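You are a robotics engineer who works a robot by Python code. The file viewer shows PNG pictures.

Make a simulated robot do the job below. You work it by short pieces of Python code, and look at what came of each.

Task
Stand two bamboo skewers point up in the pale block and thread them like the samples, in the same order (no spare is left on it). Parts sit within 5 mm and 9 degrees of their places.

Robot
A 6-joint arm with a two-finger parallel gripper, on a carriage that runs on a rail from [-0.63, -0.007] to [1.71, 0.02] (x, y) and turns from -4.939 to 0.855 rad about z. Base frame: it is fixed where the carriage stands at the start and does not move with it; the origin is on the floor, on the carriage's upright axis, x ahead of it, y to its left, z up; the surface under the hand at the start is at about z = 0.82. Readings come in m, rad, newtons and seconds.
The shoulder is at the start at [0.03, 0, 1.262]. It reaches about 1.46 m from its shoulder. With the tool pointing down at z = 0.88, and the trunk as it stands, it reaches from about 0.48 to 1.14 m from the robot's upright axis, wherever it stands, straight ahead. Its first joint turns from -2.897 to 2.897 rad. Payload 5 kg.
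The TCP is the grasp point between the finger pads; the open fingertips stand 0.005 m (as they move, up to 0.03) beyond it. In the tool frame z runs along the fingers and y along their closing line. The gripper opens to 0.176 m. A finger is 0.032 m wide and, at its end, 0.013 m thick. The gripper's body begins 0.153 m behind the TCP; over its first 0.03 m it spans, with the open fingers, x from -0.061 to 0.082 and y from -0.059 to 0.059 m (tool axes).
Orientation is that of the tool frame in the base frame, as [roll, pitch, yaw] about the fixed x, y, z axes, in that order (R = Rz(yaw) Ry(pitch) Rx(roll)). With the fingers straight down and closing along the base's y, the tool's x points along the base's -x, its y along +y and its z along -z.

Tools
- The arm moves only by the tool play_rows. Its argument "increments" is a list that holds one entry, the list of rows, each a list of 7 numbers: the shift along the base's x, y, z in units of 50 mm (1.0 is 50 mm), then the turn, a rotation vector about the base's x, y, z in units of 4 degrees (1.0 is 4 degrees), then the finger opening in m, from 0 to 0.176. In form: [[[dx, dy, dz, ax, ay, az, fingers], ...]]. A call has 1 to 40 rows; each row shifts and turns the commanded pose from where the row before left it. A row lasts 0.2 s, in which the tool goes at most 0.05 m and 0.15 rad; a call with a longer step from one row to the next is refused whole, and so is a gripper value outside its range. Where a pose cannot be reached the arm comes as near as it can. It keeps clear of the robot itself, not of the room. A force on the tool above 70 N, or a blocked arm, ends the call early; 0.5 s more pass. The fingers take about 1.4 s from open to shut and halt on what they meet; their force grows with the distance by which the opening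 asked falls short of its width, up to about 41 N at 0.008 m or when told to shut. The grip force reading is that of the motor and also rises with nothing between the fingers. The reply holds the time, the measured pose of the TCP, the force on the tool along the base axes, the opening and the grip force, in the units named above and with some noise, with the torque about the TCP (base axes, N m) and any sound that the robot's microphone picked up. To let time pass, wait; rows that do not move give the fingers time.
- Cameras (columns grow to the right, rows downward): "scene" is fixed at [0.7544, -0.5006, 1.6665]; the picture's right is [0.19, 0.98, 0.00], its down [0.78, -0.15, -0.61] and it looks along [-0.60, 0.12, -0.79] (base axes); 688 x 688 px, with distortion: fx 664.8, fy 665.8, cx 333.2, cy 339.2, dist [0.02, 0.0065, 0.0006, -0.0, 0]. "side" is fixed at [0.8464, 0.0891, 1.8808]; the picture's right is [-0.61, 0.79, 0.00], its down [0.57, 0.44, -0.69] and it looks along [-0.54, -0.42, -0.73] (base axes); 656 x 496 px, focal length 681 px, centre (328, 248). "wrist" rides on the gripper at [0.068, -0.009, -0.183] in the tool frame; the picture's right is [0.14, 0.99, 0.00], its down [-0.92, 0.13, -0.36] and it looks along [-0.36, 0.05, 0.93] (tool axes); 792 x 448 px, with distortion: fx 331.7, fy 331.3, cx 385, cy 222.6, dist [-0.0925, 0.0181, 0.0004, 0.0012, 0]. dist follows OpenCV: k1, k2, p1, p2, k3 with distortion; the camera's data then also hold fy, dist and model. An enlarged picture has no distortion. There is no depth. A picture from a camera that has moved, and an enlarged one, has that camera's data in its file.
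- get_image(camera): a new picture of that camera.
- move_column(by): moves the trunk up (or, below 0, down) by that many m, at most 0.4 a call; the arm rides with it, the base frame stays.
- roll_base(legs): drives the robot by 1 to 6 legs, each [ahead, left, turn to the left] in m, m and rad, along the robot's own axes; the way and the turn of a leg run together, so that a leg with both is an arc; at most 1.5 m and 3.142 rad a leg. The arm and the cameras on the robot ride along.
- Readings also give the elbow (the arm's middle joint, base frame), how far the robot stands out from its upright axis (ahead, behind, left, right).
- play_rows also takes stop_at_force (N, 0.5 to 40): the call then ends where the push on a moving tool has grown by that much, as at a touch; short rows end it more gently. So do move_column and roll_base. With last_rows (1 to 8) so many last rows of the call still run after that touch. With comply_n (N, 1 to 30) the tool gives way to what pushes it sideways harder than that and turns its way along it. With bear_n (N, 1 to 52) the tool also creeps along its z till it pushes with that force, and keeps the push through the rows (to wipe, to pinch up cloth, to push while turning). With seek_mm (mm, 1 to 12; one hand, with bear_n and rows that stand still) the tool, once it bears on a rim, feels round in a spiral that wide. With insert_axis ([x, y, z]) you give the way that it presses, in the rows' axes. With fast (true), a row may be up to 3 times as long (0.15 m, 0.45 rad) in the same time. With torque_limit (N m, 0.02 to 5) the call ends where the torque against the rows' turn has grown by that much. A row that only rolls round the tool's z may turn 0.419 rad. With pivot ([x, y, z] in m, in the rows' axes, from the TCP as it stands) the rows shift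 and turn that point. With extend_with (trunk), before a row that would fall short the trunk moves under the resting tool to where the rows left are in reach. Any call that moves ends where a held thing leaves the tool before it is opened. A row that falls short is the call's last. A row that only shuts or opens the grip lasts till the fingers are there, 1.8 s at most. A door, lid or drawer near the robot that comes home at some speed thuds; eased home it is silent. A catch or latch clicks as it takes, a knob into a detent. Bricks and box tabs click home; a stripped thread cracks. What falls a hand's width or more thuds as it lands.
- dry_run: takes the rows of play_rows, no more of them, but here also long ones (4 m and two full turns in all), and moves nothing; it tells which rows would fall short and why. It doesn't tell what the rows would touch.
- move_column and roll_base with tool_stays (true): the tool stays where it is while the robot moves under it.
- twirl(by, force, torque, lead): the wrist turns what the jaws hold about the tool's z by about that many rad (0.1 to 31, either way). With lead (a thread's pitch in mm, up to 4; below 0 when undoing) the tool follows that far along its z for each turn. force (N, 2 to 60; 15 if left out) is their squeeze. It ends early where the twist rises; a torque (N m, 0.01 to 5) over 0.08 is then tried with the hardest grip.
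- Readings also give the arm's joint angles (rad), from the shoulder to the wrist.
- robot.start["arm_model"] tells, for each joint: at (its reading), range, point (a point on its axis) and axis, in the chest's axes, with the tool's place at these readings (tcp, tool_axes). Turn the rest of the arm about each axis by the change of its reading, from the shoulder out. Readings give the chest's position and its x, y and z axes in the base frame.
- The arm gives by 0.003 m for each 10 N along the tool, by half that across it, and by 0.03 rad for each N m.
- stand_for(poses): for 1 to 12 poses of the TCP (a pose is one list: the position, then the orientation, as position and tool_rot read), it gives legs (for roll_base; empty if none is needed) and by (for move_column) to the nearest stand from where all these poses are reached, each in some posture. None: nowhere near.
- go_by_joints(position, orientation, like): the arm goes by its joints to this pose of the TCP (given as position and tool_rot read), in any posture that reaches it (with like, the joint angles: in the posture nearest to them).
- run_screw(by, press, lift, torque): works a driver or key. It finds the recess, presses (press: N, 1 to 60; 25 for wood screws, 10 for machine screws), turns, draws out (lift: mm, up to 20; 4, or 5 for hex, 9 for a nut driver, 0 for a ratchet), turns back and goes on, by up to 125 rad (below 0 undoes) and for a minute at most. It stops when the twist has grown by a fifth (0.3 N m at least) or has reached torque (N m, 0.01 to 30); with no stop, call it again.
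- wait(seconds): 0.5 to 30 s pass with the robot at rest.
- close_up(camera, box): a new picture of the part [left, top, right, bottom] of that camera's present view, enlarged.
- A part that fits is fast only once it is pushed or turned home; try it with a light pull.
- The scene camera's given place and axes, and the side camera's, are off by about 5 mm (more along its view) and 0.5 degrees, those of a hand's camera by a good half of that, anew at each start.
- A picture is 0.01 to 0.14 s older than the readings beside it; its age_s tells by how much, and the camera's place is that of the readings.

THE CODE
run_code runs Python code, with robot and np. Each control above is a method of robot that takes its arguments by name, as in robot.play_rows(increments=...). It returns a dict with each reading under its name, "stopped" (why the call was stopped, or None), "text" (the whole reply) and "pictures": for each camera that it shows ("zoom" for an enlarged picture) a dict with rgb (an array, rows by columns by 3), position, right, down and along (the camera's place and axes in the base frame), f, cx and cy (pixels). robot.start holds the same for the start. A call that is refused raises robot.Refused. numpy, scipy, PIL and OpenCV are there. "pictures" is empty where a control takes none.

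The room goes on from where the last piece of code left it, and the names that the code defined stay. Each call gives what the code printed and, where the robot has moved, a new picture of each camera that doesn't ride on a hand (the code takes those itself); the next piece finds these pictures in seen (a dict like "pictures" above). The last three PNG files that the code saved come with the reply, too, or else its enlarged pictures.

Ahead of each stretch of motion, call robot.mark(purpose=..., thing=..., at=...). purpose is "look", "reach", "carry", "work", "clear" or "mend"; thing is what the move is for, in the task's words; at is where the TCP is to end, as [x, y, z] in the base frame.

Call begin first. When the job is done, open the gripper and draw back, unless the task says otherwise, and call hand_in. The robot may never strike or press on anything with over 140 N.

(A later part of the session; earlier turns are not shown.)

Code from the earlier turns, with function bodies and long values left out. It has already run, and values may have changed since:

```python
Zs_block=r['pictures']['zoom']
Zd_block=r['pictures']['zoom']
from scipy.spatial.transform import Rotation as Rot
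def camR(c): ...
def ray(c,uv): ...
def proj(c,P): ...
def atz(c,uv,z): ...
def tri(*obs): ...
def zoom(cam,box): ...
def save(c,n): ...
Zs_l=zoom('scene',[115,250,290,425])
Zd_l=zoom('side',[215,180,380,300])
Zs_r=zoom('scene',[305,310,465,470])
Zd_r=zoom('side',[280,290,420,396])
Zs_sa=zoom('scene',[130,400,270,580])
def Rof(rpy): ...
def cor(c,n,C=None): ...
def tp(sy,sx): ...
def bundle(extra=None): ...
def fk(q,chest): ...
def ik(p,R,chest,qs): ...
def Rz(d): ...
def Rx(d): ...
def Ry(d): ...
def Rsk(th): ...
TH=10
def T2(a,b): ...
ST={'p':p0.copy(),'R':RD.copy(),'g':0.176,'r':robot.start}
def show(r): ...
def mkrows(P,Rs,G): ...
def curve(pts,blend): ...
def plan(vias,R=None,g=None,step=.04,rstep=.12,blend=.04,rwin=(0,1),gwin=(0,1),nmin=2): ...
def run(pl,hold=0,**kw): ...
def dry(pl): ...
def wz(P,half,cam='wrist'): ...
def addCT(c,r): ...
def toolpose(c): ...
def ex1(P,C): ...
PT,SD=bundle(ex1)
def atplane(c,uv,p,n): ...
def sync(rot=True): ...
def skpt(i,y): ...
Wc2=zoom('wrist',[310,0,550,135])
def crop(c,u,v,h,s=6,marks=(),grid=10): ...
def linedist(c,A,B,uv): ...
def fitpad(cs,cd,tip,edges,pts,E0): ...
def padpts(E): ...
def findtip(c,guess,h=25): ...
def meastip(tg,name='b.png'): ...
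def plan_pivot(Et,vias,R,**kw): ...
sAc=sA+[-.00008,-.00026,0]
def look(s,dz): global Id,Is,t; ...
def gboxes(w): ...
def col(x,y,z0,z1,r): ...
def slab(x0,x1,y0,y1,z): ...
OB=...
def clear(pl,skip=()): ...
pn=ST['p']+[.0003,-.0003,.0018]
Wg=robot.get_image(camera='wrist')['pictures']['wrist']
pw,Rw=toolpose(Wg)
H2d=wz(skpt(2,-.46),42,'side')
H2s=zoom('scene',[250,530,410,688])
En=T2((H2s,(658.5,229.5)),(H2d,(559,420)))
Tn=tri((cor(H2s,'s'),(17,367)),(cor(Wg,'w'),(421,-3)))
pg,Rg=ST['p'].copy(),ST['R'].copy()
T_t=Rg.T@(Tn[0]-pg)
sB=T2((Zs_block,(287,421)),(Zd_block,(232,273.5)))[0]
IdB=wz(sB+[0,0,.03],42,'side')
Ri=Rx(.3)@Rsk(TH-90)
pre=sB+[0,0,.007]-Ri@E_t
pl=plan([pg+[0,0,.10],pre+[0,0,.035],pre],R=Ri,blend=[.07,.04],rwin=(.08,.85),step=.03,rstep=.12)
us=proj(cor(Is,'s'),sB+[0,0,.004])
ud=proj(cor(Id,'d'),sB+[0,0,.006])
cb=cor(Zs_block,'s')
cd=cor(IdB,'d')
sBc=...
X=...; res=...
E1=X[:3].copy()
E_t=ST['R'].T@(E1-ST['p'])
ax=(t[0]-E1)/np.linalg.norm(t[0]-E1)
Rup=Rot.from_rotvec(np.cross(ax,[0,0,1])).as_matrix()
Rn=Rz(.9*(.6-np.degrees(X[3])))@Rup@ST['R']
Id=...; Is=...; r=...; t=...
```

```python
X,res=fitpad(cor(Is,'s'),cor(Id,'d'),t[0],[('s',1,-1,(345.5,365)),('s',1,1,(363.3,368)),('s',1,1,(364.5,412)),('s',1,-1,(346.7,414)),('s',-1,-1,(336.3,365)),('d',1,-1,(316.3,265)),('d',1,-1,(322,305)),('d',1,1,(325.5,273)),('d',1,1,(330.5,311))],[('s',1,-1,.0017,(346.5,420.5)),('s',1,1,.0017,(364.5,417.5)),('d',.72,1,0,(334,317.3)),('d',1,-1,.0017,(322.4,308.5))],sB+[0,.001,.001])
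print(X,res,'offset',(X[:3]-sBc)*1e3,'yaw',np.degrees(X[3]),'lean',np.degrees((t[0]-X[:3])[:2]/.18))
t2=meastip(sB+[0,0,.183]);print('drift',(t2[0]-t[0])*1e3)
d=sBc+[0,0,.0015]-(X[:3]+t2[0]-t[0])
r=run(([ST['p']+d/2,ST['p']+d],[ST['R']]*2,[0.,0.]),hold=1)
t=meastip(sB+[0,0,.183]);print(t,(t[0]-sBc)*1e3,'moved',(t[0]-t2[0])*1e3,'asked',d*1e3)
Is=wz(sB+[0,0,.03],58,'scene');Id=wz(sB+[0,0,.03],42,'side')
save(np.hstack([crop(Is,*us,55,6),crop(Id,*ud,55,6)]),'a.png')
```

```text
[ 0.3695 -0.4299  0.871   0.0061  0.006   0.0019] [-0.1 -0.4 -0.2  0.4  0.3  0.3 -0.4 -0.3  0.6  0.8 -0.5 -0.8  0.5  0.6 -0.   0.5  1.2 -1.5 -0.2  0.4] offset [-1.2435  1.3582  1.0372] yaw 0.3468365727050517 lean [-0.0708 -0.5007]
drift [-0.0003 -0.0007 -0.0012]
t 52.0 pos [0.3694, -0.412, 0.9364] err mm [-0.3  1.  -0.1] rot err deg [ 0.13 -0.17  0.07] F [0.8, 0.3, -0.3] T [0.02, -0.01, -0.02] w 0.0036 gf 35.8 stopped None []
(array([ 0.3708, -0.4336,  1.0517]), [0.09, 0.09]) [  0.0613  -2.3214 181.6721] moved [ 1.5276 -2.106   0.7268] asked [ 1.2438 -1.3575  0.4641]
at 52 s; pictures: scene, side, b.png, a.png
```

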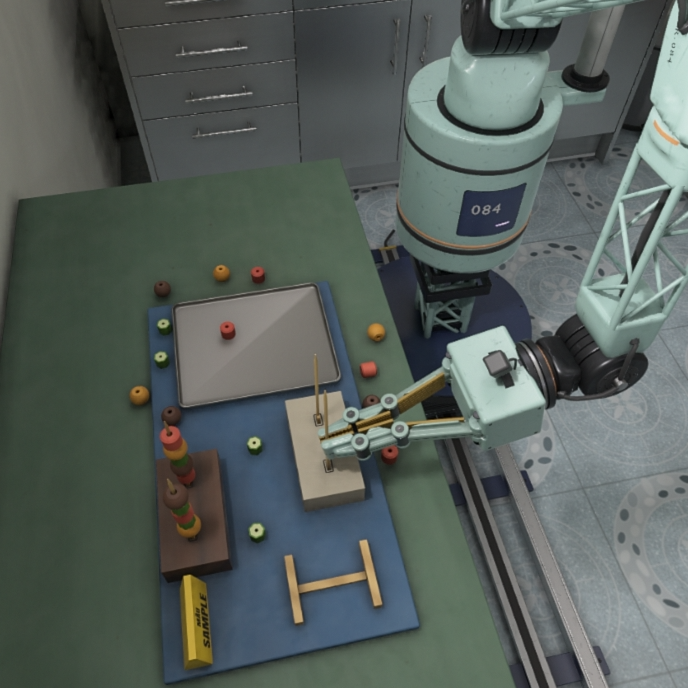

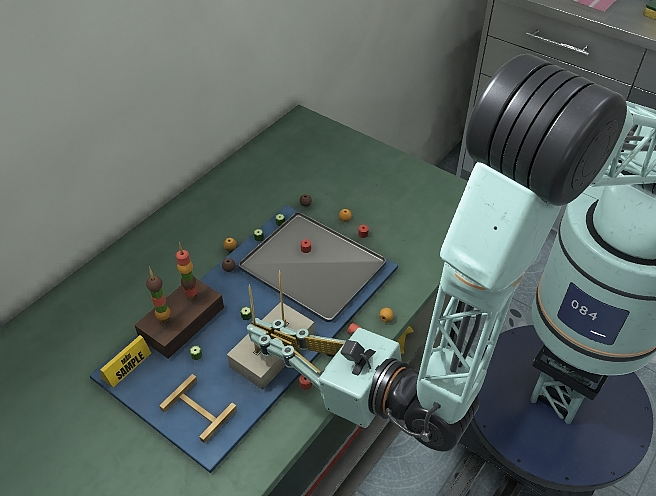

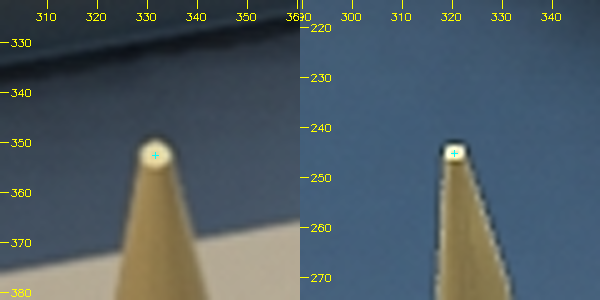

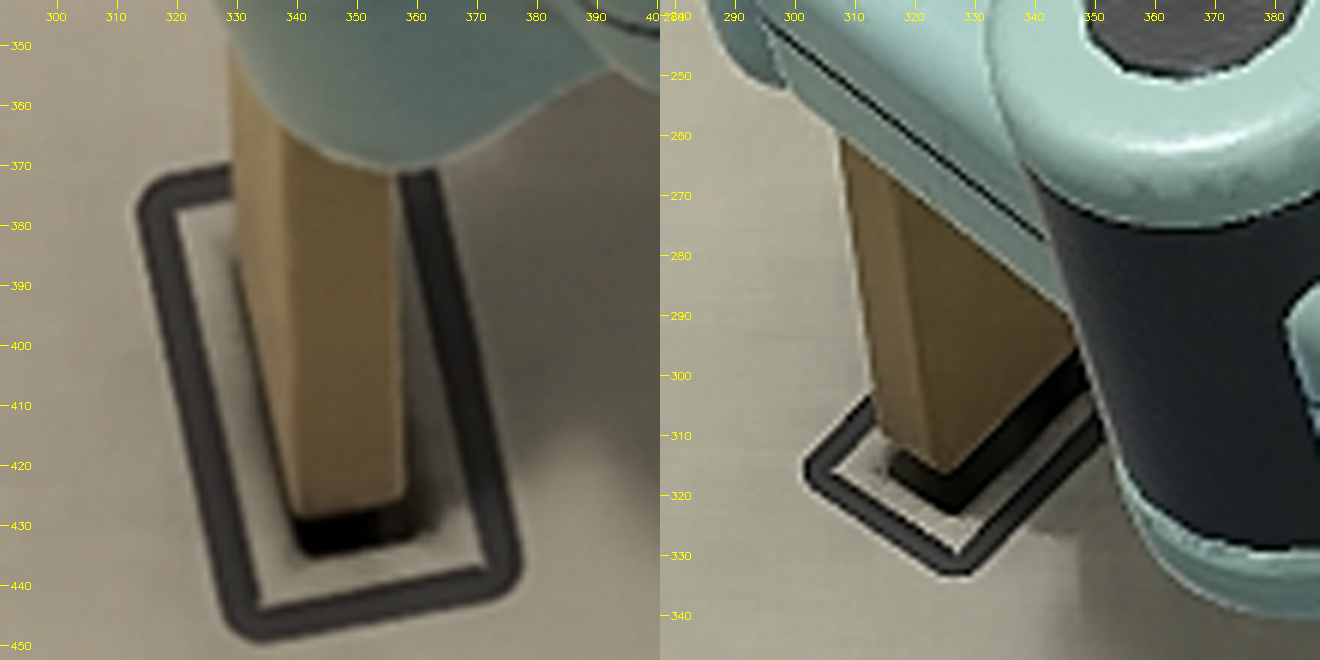

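```python
X,res=fitpad(cor(Is,'s'),cor(Id,'d'),t[0],[('s',1,-1,(337.8,370)),('s',1,1,(355.6,375)),('s',1,1,(357.3,418)),('s',1,-1,(339.7,420)),('s',-1,-1,(329,365)),('d',1,-1,(307.5,263)),('d',1,-1,(313.3,305)),('d',1,1,(317,272)),('d',1,1,(322,310))],[('s',1,-1,.0017,(339.8,427.5)),('s',1,1,.0017,(357.6,424.3)),('d',.72,1,0,(325.7,316.8)),('d',1,-1,.0017,(313.8,308))],sB+[0,.001,.001])
print(X,res,'offset',(X[:3]-sBc)*1e3,'yaw',np.degrees(X[3]),'lean',np.degrees((t[0]-X[:3])[:2]/.18))
E1=X[:3].copy();E_t=ST['R'].T@(E1-ST['p'])
d=np.r_[(sBc-E1)[:2],0]*.8;Rn=Rx(-.4)@ST['R']
Es=[E1+d*min(1,(i+1)/2)+[0,0,-z] for i,z in enumerate([.0003,.0008,.0015,.0023,.0031,.004,.0049])]
Rs=[Rx(-.2)@ST['R']]+[Rn]*6
r=run(([e-R@E_t for e,R in zip(Es,Rs)],Rs,[0.]*7),stop_at_force=3.5)
look(sBc,-.003)
```

```text
[ 0.3712 -0.4318  0.8717  0.0053  0.006   0.0019] [-0.2 -0.4  0.   0.2 -0.1  0.2 -0.1 -0.3  0.6  0.4 -0.2 -0.7  0.2  0.6 -0.1  0.6  1.  -1.7 -0.2  0.2] offset [ 0.4207 -0.5226  1.6678] yaw 0.30293842468417664 lean [-0.1144 -0.5726]
t 53.7 pos [0.3689, -0.4125, 0.9329] err mm [-0.5 -0.3  1.5] rot err deg [0.12 0.04 0.08] F [-1.1, -0.5, 1.8] T [-0.01, 0.04, -0.01] w 0.0036 gf 35.8 stopped None []
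(array([ 0.3718, -0.4318,  1.0483]), [0.13, 0.13]) [  1.003   -0.521  178.2943]
at 54 s; pictures: scene, side, b.png, a.png, c.png
```

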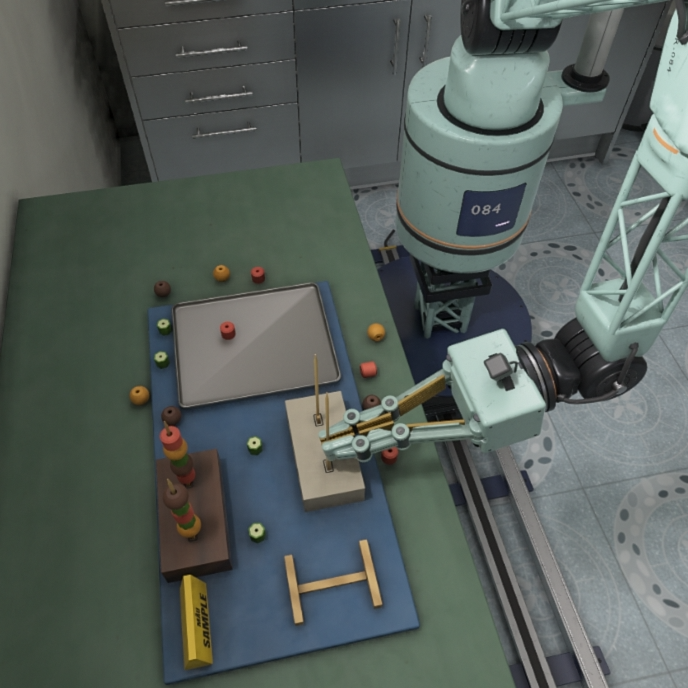

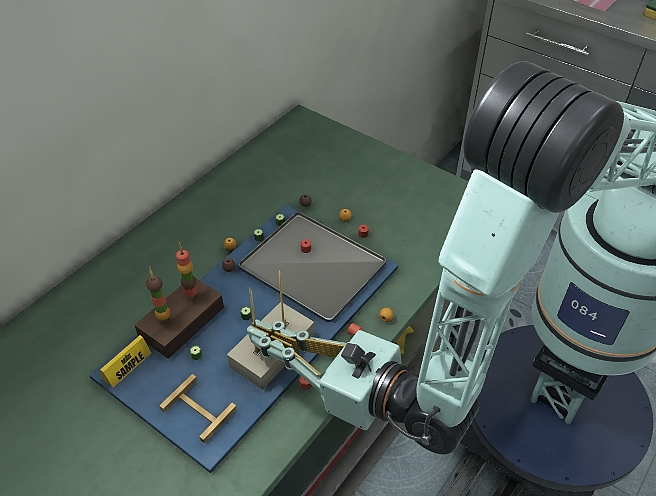

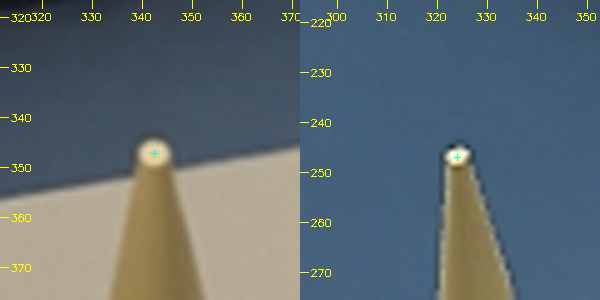

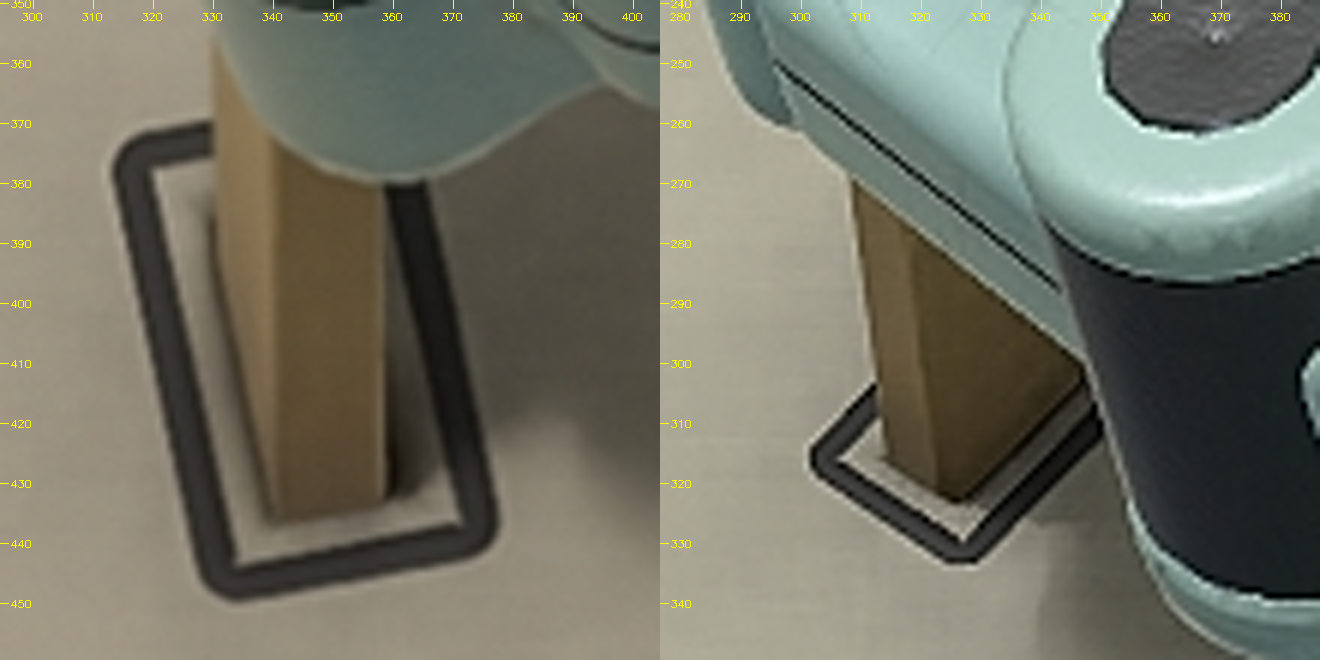

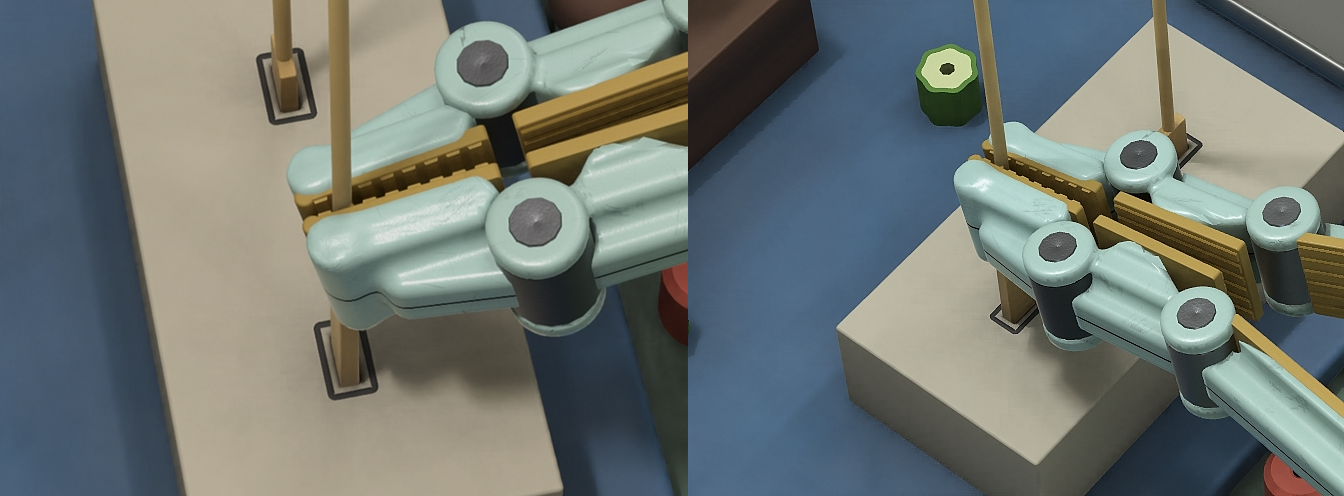

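```python
pa=ST['p'].copy();d=np.array([-.0006,.00035,0])
P=[pa+d/2,pa+d,pa+d-[0,0,.0005],pa+d-[0,0,.0013],pa+d-[0,0,.0022]]
r=run((P,[ST['R']]*len(P),[0.]*len(P)),stop_at_force=4)
look(sBc,-.005)
dep=t[0][2]-sBc[2]
if dep<.1765 and np.linalg.norm(r['contact_force'])<2:
    pa=ST['p'].copy();D=dep-.1522+.0005
    P=[pa+[0,0,-x] for x in np.r_[.001,np.linspace(.0025,D-.001,12),D]]
    r=run((P,[ST['R']]*len(P),[0.]*len(P)),stop_at_force=6)
    look(sBc,dep-.18+r['position'][2]-pa[2])
```

```text
t 55.0 pos [0.3688, -0.4108, 0.9299] err mm [0.  1.  0.7] rot err deg [ 0.12 -0.06  0.09] F [-0.4, 0.0, 0.8] T [0.0, -0.01, 0.03] w 0.0036 gf 35.3 stopped None []
(array([ 0.3707, -0.4318,  1.0458]), [0.13, 0.13]) [ -0.0531  -0.4661 175.8158]
t 58.0 pos [0.3686, -0.411, 0.9074] err mm [-0.2  0.8  2.3] rot err deg [ 0.13 -0.12  0.14] F [0.8, 2.2, 4.2] T [0.03, 0.0, -0.03] w 0.0036 gf 35.5 stopped None []
(array([ 0.3702, -0.4313,  1.0224]), [0.15, 0.15]) [ -0.5654  -0.0061 152.3562]
at 58 s; pictures: scene, side, b.png, a.png, c.png
```

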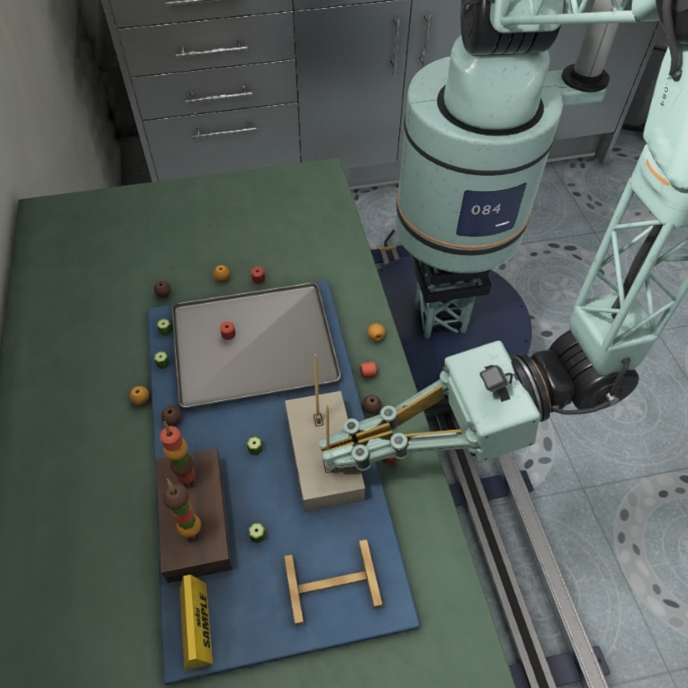

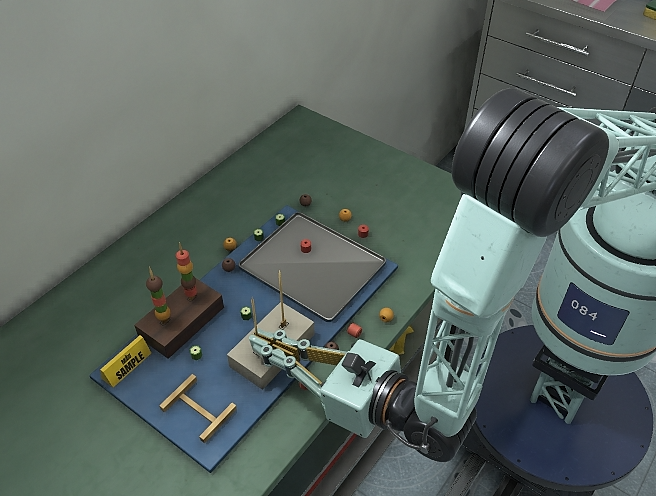

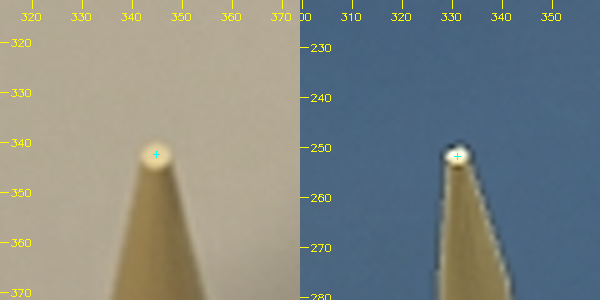

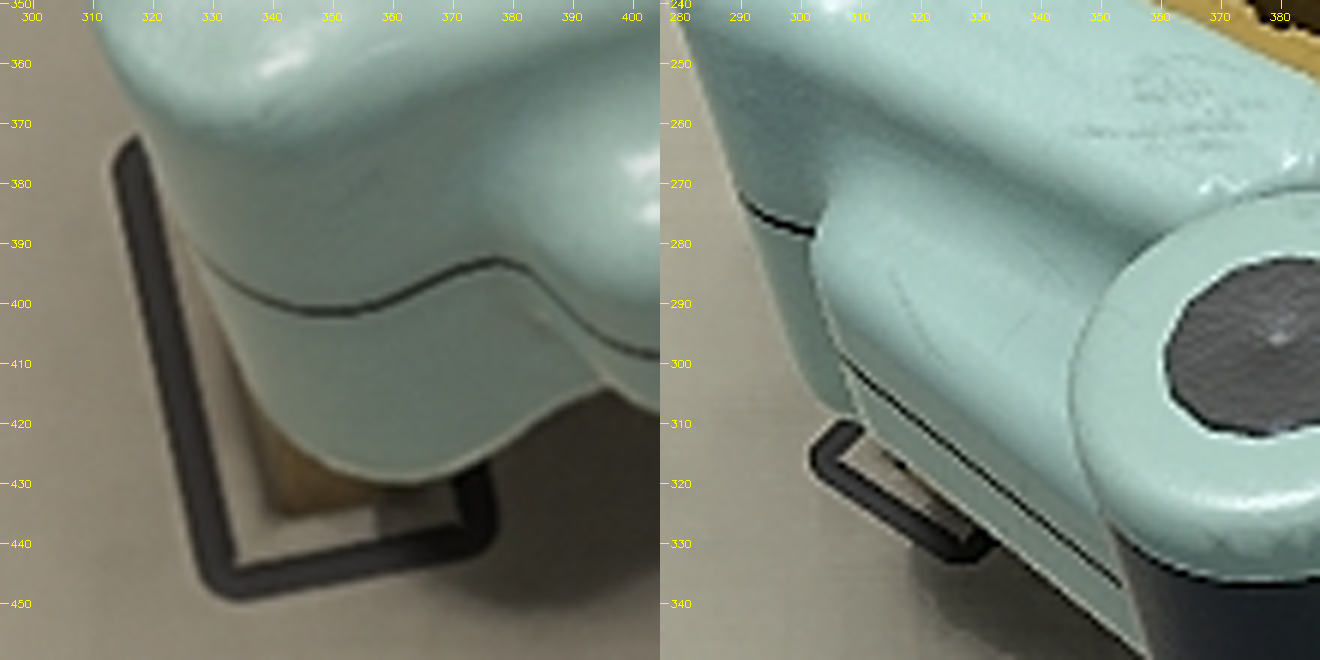

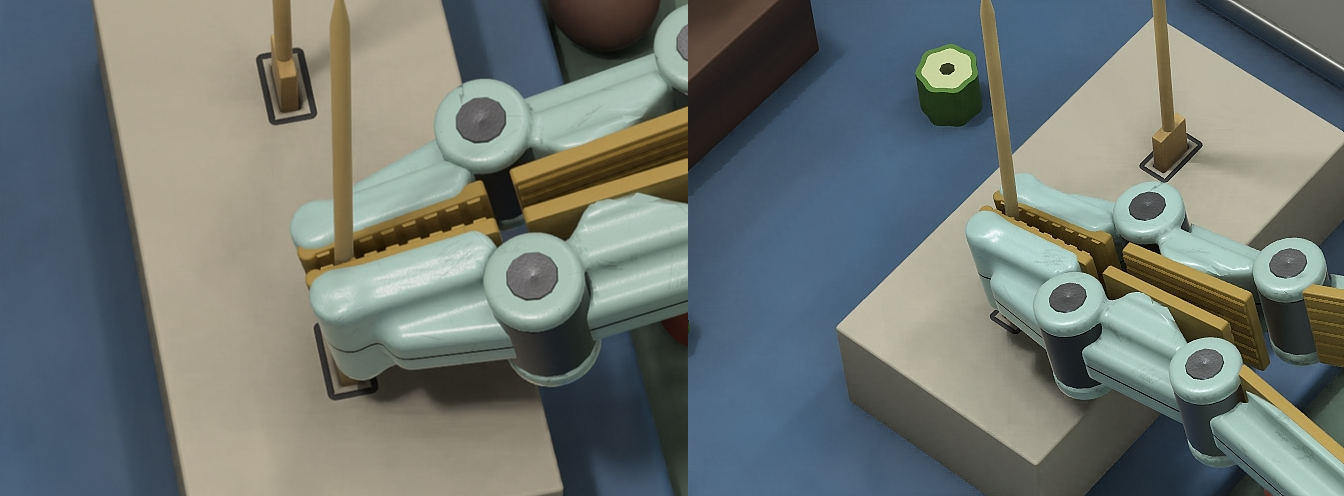

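```python
S0=robot.start['pictures']['scene'];D0=robot.start['pictures']['side']
def dia(c,n,u0,u1,v,P):
    c=cor(c,n);o,a=ray(c,(u0,v));o,b=ray(c,(u1,v));return round(np.linalg.norm(a-b)*np.linalg.norm(P-o)*1e3,1)
print('R3',dia(Zs_block,'s',548,629,351,PT['R3']),'R1',dia(Zd_l,'d',339.5,383.5,265,PT['R1']),'R2',dia(Zd_l,'d',569,612,203,PT['R2']))
print('B3',dia(Zs_block,'s',455,547.5,119,PT['B3']-[0,0,.011]),'B1',dia(Zs_l,'s',151.5,219.5,153,PT['B1']-[0,0,.011]),'B2',dia(Zs_sa,'s',195,272,61,PT['B2']-[0,0,.011]))
print('O1',dia(Zs_l,'s',386,452,92,PT['O1']-[0,0,.011]),'O2',dia(Zs_l,'s',57.5,134.5,571,PT['O2']-[0,0,.011]))
print('G3',dia(Zs_sa,'s',524,579,164,PT['G3']),'G4',dia(Zs_sa,'s',530,591,498,PT['G4']),dia(Wc2,'w',598,719,222,PT['G4']))
cs=cor(S0,'s')
print('mat',[atz(cs,uv,.8295) for uv in[(147.5,309),(328,283),(419,625),(165,681)]])
print('mat edge',[atz(cor(Zs_block,'s'),uv,.8295) for uv in[(415,0),(508,340),(600,670)]],[atz(cor(Zs_l,'s'),uv,.8295) for uv in[(128,231),(147,650),(222,215)]])
print('tray',T2((Zs_l,(232,214)),(Zd_l,(331,139))),T2((Zs_l,(256,611)),(Zd_l,(96,345))))
print('tray edge',[atz(cor(Zs_l,'s'),uv,.841) for uv in[(223,240),(247,590),(280,619),(680,548),(260,206),(680,142)]])
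```

```text
R3 22.6 R1 22.9 R2 23.2
B3 27.5 B1 27.9 B2 27.8
O1 28.1 O2 27.7
G3 19.5 G4 19.9 18.8
mat [array([ 0.0215, -0.6645,  0.8295]), array([ 0.0219, -0.3663,  0.8295]), array([ 0.5732, -0.3607,  0.8295]), array([ 0.5756, -0.6572,  0.8295])]
mat edge [array([ 0.2202, -0.3633,  0.8295]), array([ 0.3383, -0.3615,  0.8295]), array([ 0.4383, -0.3595,  0.8295])] [array([ 0.021 , -0.6642,  0.8295]), array([ 0.2247, -0.6623,  0.8295]), array([ 0.0197, -0.6257,  0.8295])]
tray (array([ 0.0304, -0.6198,  0.8401]), [0.81, 0.81]) (array([ 0.2205, -0.621 ,  0.8365]), [0.34, 0.34])
tray edge [array([ 0.0433, -0.6241,  0.841 ]), array([ 0.2133, -0.6232,  0.841 ]), array([ 0.2281, -0.612 ,  0.841 ]), array([ 0.2255, -0.4641,  0.841 ]), array([ 0.028 , -0.6084,  0.841 ]), array([ 0.0263, -0.434 ,  0.841 ])]
at 58 s; pictures: none, as the robot has not moved
```

```python
ST['p']=ST['p']+[-.0002,.0008,.0006];ST['R']=Rot.from_rotvec(np.radians([.1,-.1,.1])).as_matrix()@ST['R']
ZT,ZM=.8178,.8295
DIM={'R':(.023,.022),'B':(.028,.0238),'O':(.028,.0238),'G':(.019,.018)}
PC={k:np.r_[PT[k][:2],z] for k,z in dict(R1=ZT+.0162,R2=ZT,R3=ZT,B1=ZT,B2=ZM,B3=ZT,O1=ZT,O2=ZT,G1=ZM,G2=ZM,G3=ZM,G4=ZM).items()} # bottom centre
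PC['R4']=np.r_[T2((Zs_r,(272,256)),(Zd_r,(351,189)))[0][:2],ZT];PC['O3']=np.r_[T2((Zs_r,(306,95)),(Zd_r,(498,116)))[0][:2],ZT];print(PC['R4'],PC['O3'])
def body(k,b):
    d,h=DIM[k[0]]
    if k[0] in'BO' or k=='R4': return np.array([[b[0],b[1],b[2]+h/2,.014 if k!='R4' else .015]])
    return np.array([[b[0]+d/2*np.cos(a),b[1]+d/2*np.sin(a),b[2]+z,0] for a in np.linspace(0,2*np.pi,16,endpoint=False) for z in np.linspace(0,h,4)])
for k in PC: OB[k]=body(k,PC[k])
OB['skB']=col(.3707,-.4313,.87,1.022,.0025)
def edge(pts,z): return np.vstack([np.c_[np.linspace(a,b,int(np.linalg.norm(np.subtract(a,b))/.003)+2),np.tile([z,0],(int(np.linalg.norm(np.subtract(a,b))/.003)+2,1))] for a,b in zip(pts,pts[1:]+pts[:1])])
OB['matedge']=edge([(.021,-.6645),(.019,-.3655),(.573,-.359),(.576,-.658)],.8295)
OB['tray']=edge([(.040,-.6243),(.215,-.6232),(.2245,-.620),(.2282,-.611),(.226,-.378),(.026,-.38),(.028,-.612)],.839)
TIP=np.array([0,0,.0288])
robot.mark(purpose='clear',thing='second bamboo skewer',at=[float(x) for x in ST['p']-ST['R'][:,2]*.05])
pe=ST['p']+[0,0,.001]
r=run(([pe,pe],[ST['R']]*2,[0,.034]))
tipA=meastip(sAc+[0,0,.152],'a.png')[0];tipB=meastip(sBc+[0,0,.152])[0];print((tipA-sAc)*1e3,(tipB-sBc)*1e3)
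Rt=Rsk(-15)
gt=PC['R3']+[0,0,.0075]
f0=ST['p']+ST['R']@TIP
pl=plan_pivot(TIP,[f0-ST['R'][:,2]*.055,gt-Rt[:,2]*.065,gt],Rt,blend=[.025,.04],rwin=(.12,.8),step=.025,rstep=.13)
print(len(pl[0]),clear(pl),dry(pl))
```

```text
[ 0.205  -0.3386  0.8178] [ 0.1397 -0.3111  0.8178]
t 58.9 pos [0.3686, -0.4113, 0.9054] err mm [ 0.  -0.3 -1.3] rot err deg [-0.14 -0.01  0.04] F [0.2, -0.1, -1.0] T [-0.02, 0.01, -0.01] w 0.0338 gf 0.1 stopped None []
[ -0.0511  -0.4797 152.3036] [ -0.1696  -1.251  152.6066]
20 {'block': (15.3, 1), 'skA': (23.9, 1), 'R3': (5.5, 18), 'B3': (30.6, 20), 'skB': (13.9, 3), 'matedge': (4.4, 20)} every row is in reach
at 59 s; pictures: scene, side, a.png, b.png
```

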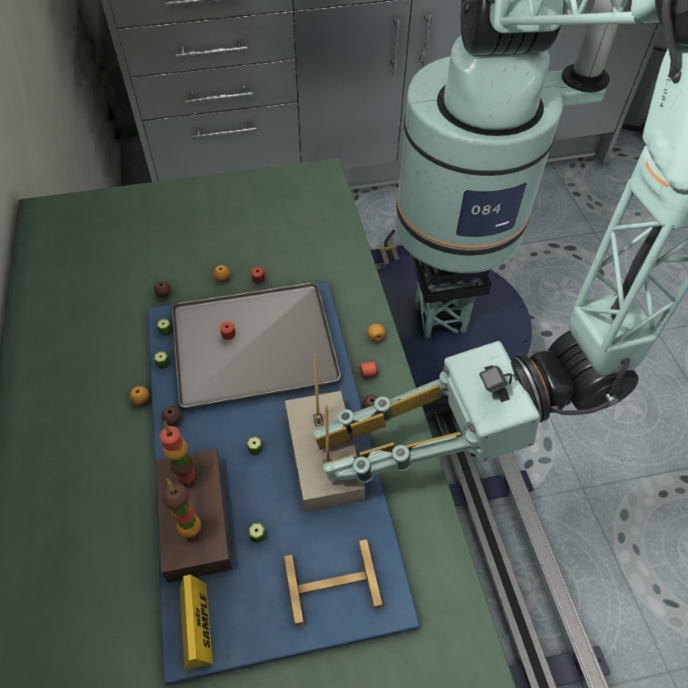

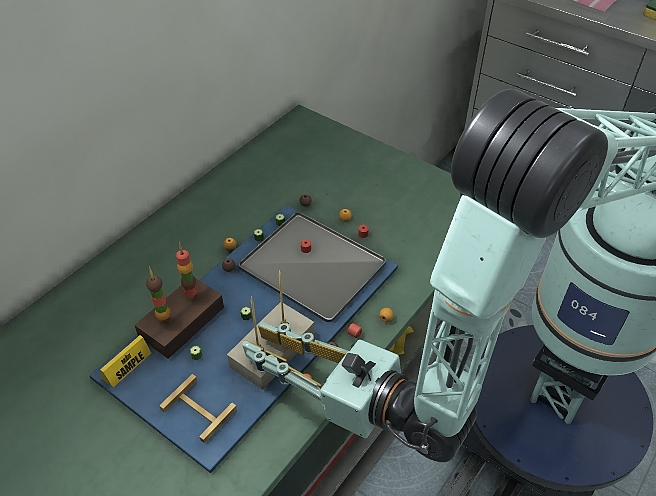

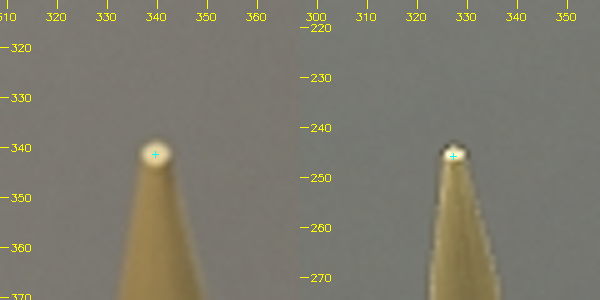

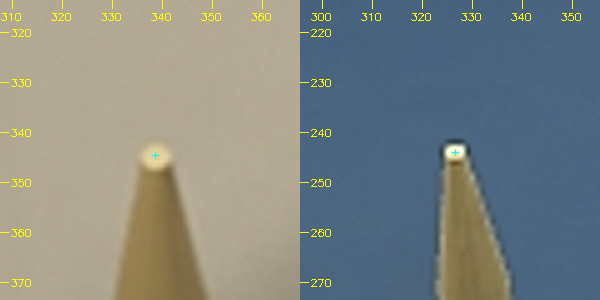

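```python
gt=PC['R3']+[0,0,.0085]
pl=plan_pivot(TIP,[f0-ST['R'][:,2]*.055,gt-Rt[:,2]*.065,gt],Rt,blend=[.025,.04],rwin=(.12,.8),step=.025,rstep=.13)
robot.mark(purpose='reach',thing='red piece',at=[float(x) for x in pl[0][-1]])
r=run(pl)
if not r['stopped'] and np.linalg.norm(r['contact_force'])<2.5:
    r=run(([ST['p']],[ST['R']],[.0195]))
def wristT(c):
    # wrist picture with its pose in the tool frame
    p,R=toolpose(c);d=cor(c,'w');d['position']=R.T@(d['position']-p)
    for k in('right','down','along'): d[k]=R.T@d[k]
    return d
Wp=zoom('wrist',[325,180,457,255]);addCT(Wp,r);save(Wp,'a.png');print((toolpose(Wp)[0]-ST['p'])*1e3)
top_t=ST['R'].T@(PC['R3']+[0,0,.022]-ST['p']);print(top_t,proj(wristT(Wp),top_t))
save(wz(PC['R3']+[0,0,.02],42,'side'),'b.png')
```

```text
t 63.2 pos [0.3499, -0.3347, 0.8533] err mm [ 0.4 -1.  -0.8] rot err deg [-0.3   0.03  0.35] F [0.7, 0.0, 0.8] T [0.03, 0.03, -0.04] w 0.0338 gf 0.1 stopped None []
t 64.5 pos [0.3501, -0.3348, 0.8528] err mm [ 0.6 -1.1 -1.3] rot err deg [-0.3   0.03  0.35] F [-0.6, 0.3, 0.2] T [0.0, 0.03, -0.03] w 0.0216 gf 8.2 stopped None []
[ 0.959  -0.8638 -1.5043]
[ 0.0035 -0.      0.0158] [378.5805 159.7859]
at 65 s; pictures: scene, side, a.png, b.png
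```

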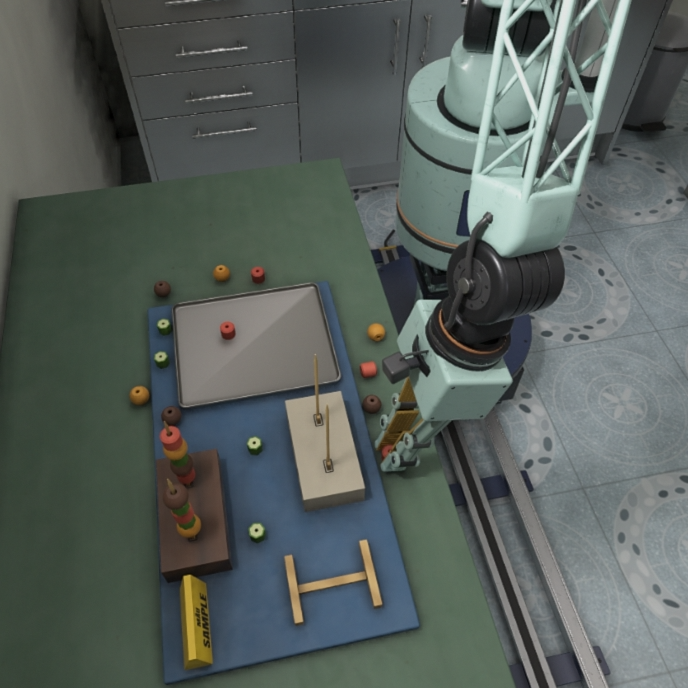

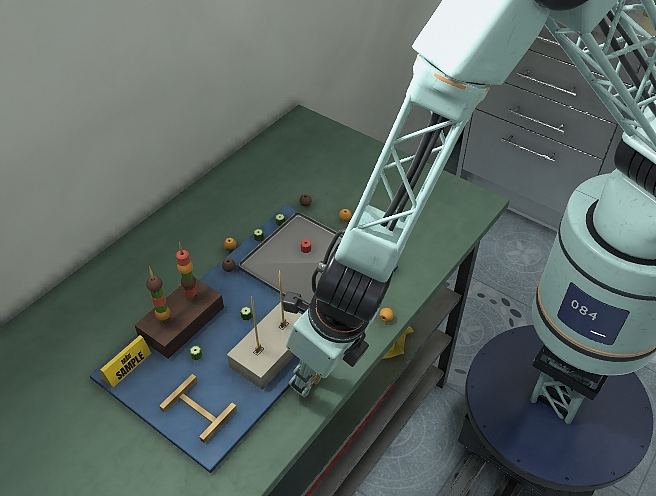

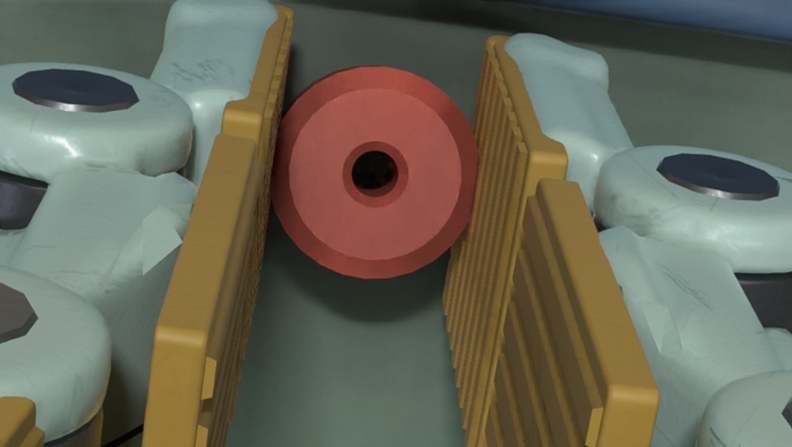

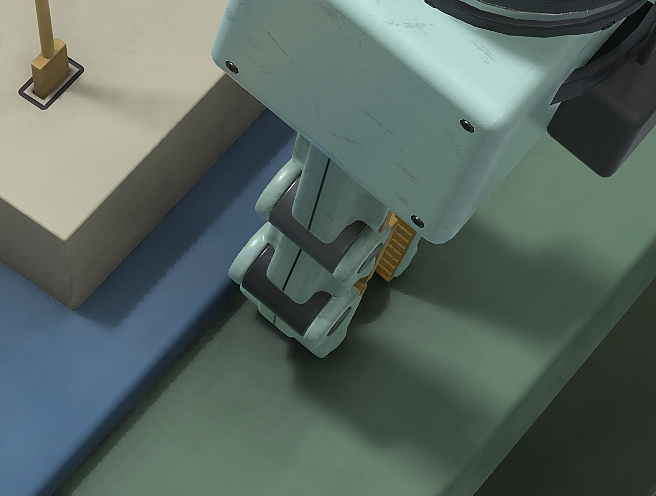

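```python
def debias(r,c,k=.7):
    pw,Rw=toolpose(c);e=(np.array(r['position'])+pw)/2-ST['p']
    er=(Rot.from_matrix(Rw@ST['R'].T).as_rotvec()+Rot.from_matrix(Rof(r['tool_rot'])@ST['R'].T).as_rotvec())/2
    ST['p']=ST['p']+k*e;ST['R']=Rot.from_rotvec(k*er).as_matrix()@ST['R']
debias(r,Wp)
H={}
def sethold(k,c,uv):
    d,h=DIM[k[0]];up=ST['R'].T@[0,0,1.];top=ST['R'].T@(PC[k]+[0,0,h]-ST['p'])
    top2=atplane(wristT(c),uv,top,up);H.update(k=k,d=d,h=h,up=up,top=top2,bot=top2-up*h,uv=np.array(uv));OB.pop(k,None)
    print('held',k,'top in tool',top2*1e3,'moved',ST['R']@(top2-top)*1e3)
def heldclear(pl):
    out={};P=[ST['p']+ST['R']@H['bot']]+[p+R@H['bot'] for p,R in zip(*pl[:2])]
    for i in range(1,len(P)):
        for a in(.33,.66,1):
            b=P[i-1]+(P[i]-P[i-1])*a
            for k,o in OB.items():
                dr=np.maximum(0,np.linalg.norm(o[:,:2]-b[:2],axis=1)-H['d']/2);dz=np.maximum(0,np.maximum(b[2]-o[:,2],o[:,2]-b[2]-H['h']))
                d=(np.hypot(dr,dz)-o[:,3]).min()*1e3
                if d<25 and(k not in out or d<out[k][0]): out[k]=(round(float(d),1),i)
    return out
sethold('R3',Wp,(375.5,174))
def carryplan(tip,R=None,extra=()):
    R=ST['R'] if R is None else R;b=ST['p']+ST['R']@H['bot'];dist=np.linalg.norm((tip-b)[:2])
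    v1=b.copy();v1[2]=max(b[2]+.09,tip[2]+.04-.45*max(0,dist-.12))
    return plan_pivot(H['bot'],[v1]+list(extra)+[tip+[0,0,.045],tip+[0,0,.006]],R,blend=[.09]+[.05]*len(extra)+[.03],rwin=(.15,.85),step=.035,rstep=.13)
pl=carryplan(tipA);print(len(pl[0]),clear(pl),heldclear(pl),dry(pl))
robot.mark(purpose='carry',thing='red piece',at=[float(x) for x in np.r_[sAc[:2],.886]-ST['R']@H['bot']])
r=run(pl)
Wq=zoom('wrist',[325,180,457,255]);addCT(Wq,r);save(Wq,'a.png');print((toolpose(Wq)[0]-ST['p'])*1e3)
print('tip predicted',proj(wristT(Wq),ST['R'].T@(tipA-ST['p'])))
Qs=wz(tipA,58,'scene');Qd=wz(tipA,42,'side');save(np.hstack([Qs['rgb'][50:546],Qd['rgb']]),'b.png')
save(crop(Wq,375,174,50,7,[proj(wristT(Wq),ST['R'].T@(tipA-ST['p']))]),'c.png')
```

```text
held R3 top in tool [ 2.3342 -0.1746 14.4486] moved [0.7229 0.7435 0.    ]
14 {'block': (32.8, 3), 'skA': (13.4, 14), 'B3': (38.3, 1), 'skB': (37.7, 1), 'matedge': (4.0, 1)} {'matedge': (9.7, 2), 'skA': (3.9, 14)} every row is in reach
t 67.6 pos [0.3009, -0.427, 1.0639] err mm [ 0.5 -0.5  0.2] rot err deg [-0.15  0.14 -0.27] F [0.9, 0.2, -0.4] T [-0.06, -0.01, -0.02] w 0.0216 gf 9.0 stopped None []
[0.0661 0.9999 0.5281]
tip predicted [364.5288 157.5136]
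at 68 s; pictures: scene, side, a.png, b.png, c.png
```

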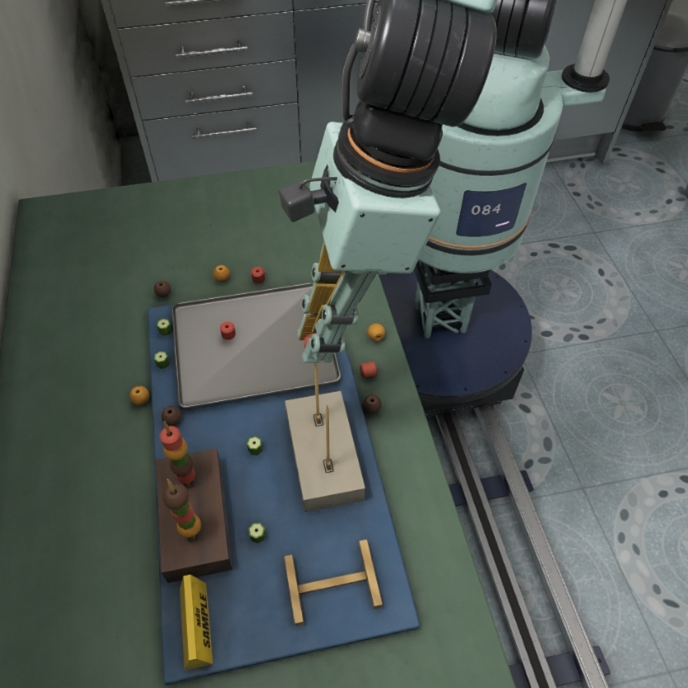

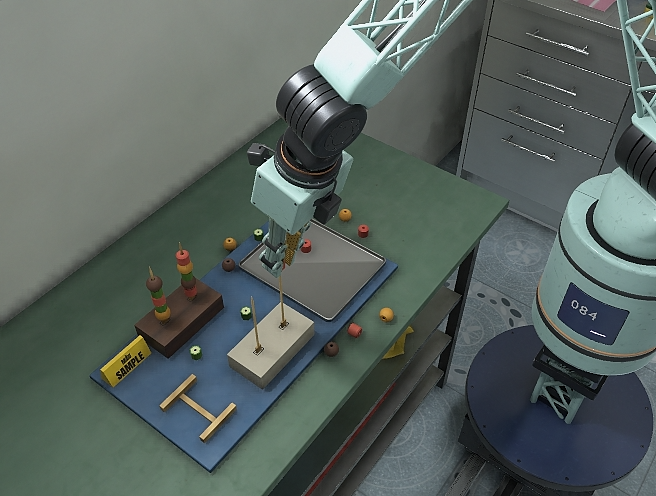

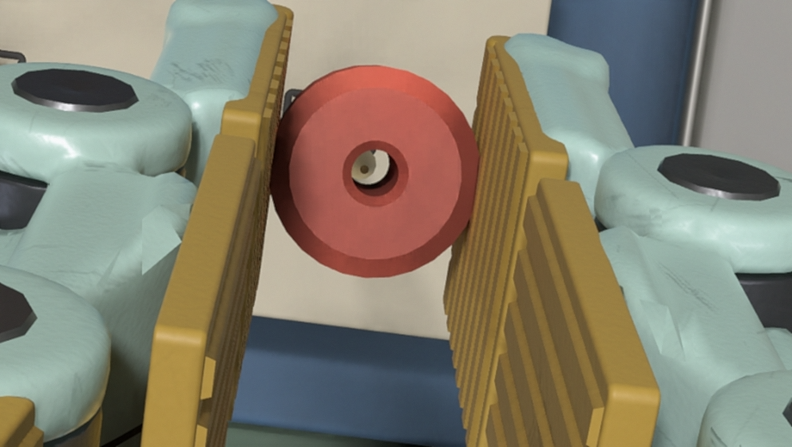

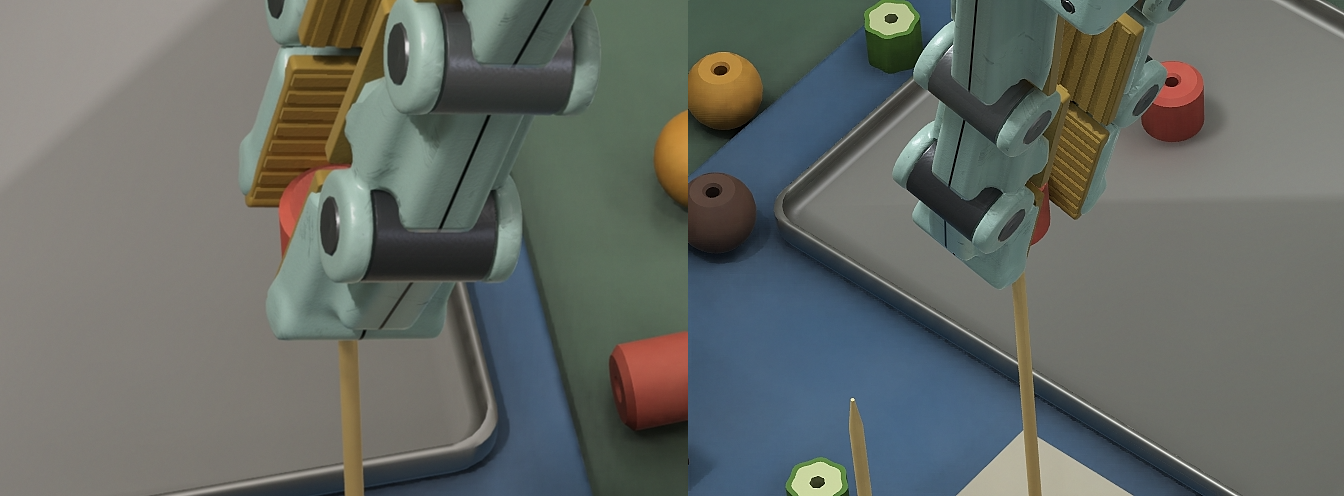

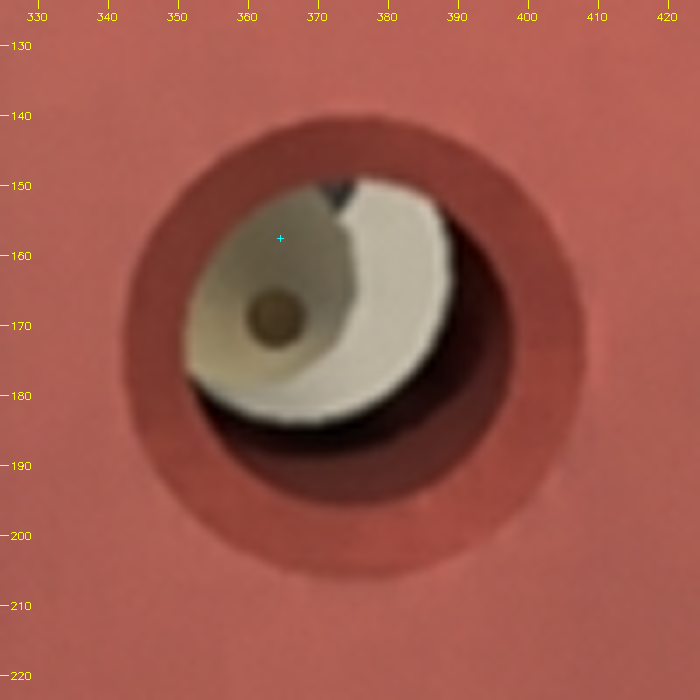

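```python
cw=wristT(Wq);tip_t=H['bot']-H['up']*.006
dcor=ST['R']@(atplane(cw,(364,169),tip_t,H['up'])-atplane(cw,(365.3,159.5),tip_t,H['up']));print(dcor*1e3)
def threadplan(dcor,tip,slot,zend,z_from=None):
    b=ST['p']+ST['R']@H['bot'];D=b[2]-zend
    zs=[.001,.003,.006,.0095,.0135] if z_from is None else [.002]
    n=max(1,int(np.ceil((D-.004-zs[-1])/.005)));zs+=list(np.linspace(zs[-1],D-.004,n+1)[1:])+[D-.0013,D]
    lean=np.r_[(slot-tip)[:2],0]/.152;z0=min(b[2],tip[2])
    P=[ST['p']+dcor*min(1,(i+1)/2)+[0,0,-z]+lean*max(0,z0-(b[2]-z)) for i,z in enumerate(zs)]
    return P,[ST['R']]*len(P),[ST['g']]*len(P)
r=run(threadplan(dcor,tipA,sAc,.985),stop_at_force=4)
Wq=zoom('wrist',[325,180,457,255]);save(Wq,'a.png')
Qs=wz(tipA,58,'scene');Qd=wz(tipA,42,'side');save(np.hstack([Qs['rgb'][150:646],Qd['rgb']]),'b.png')
```

```text
[-0.012   1.1372  0.    ]
t 70.6 pos [0.3003, -0.4256, 1.0202] err mm [-0.1 -0.3 -0.1] rot err deg [ 0.14  0.03 -0.18] F [-0.3, 0.6, -0.7] T [-0.02, 0.0, 0.04] w 0.0216 gf 8.2 stopped None []
at 71 s; pictures: scene, side, a.png, b.png
```

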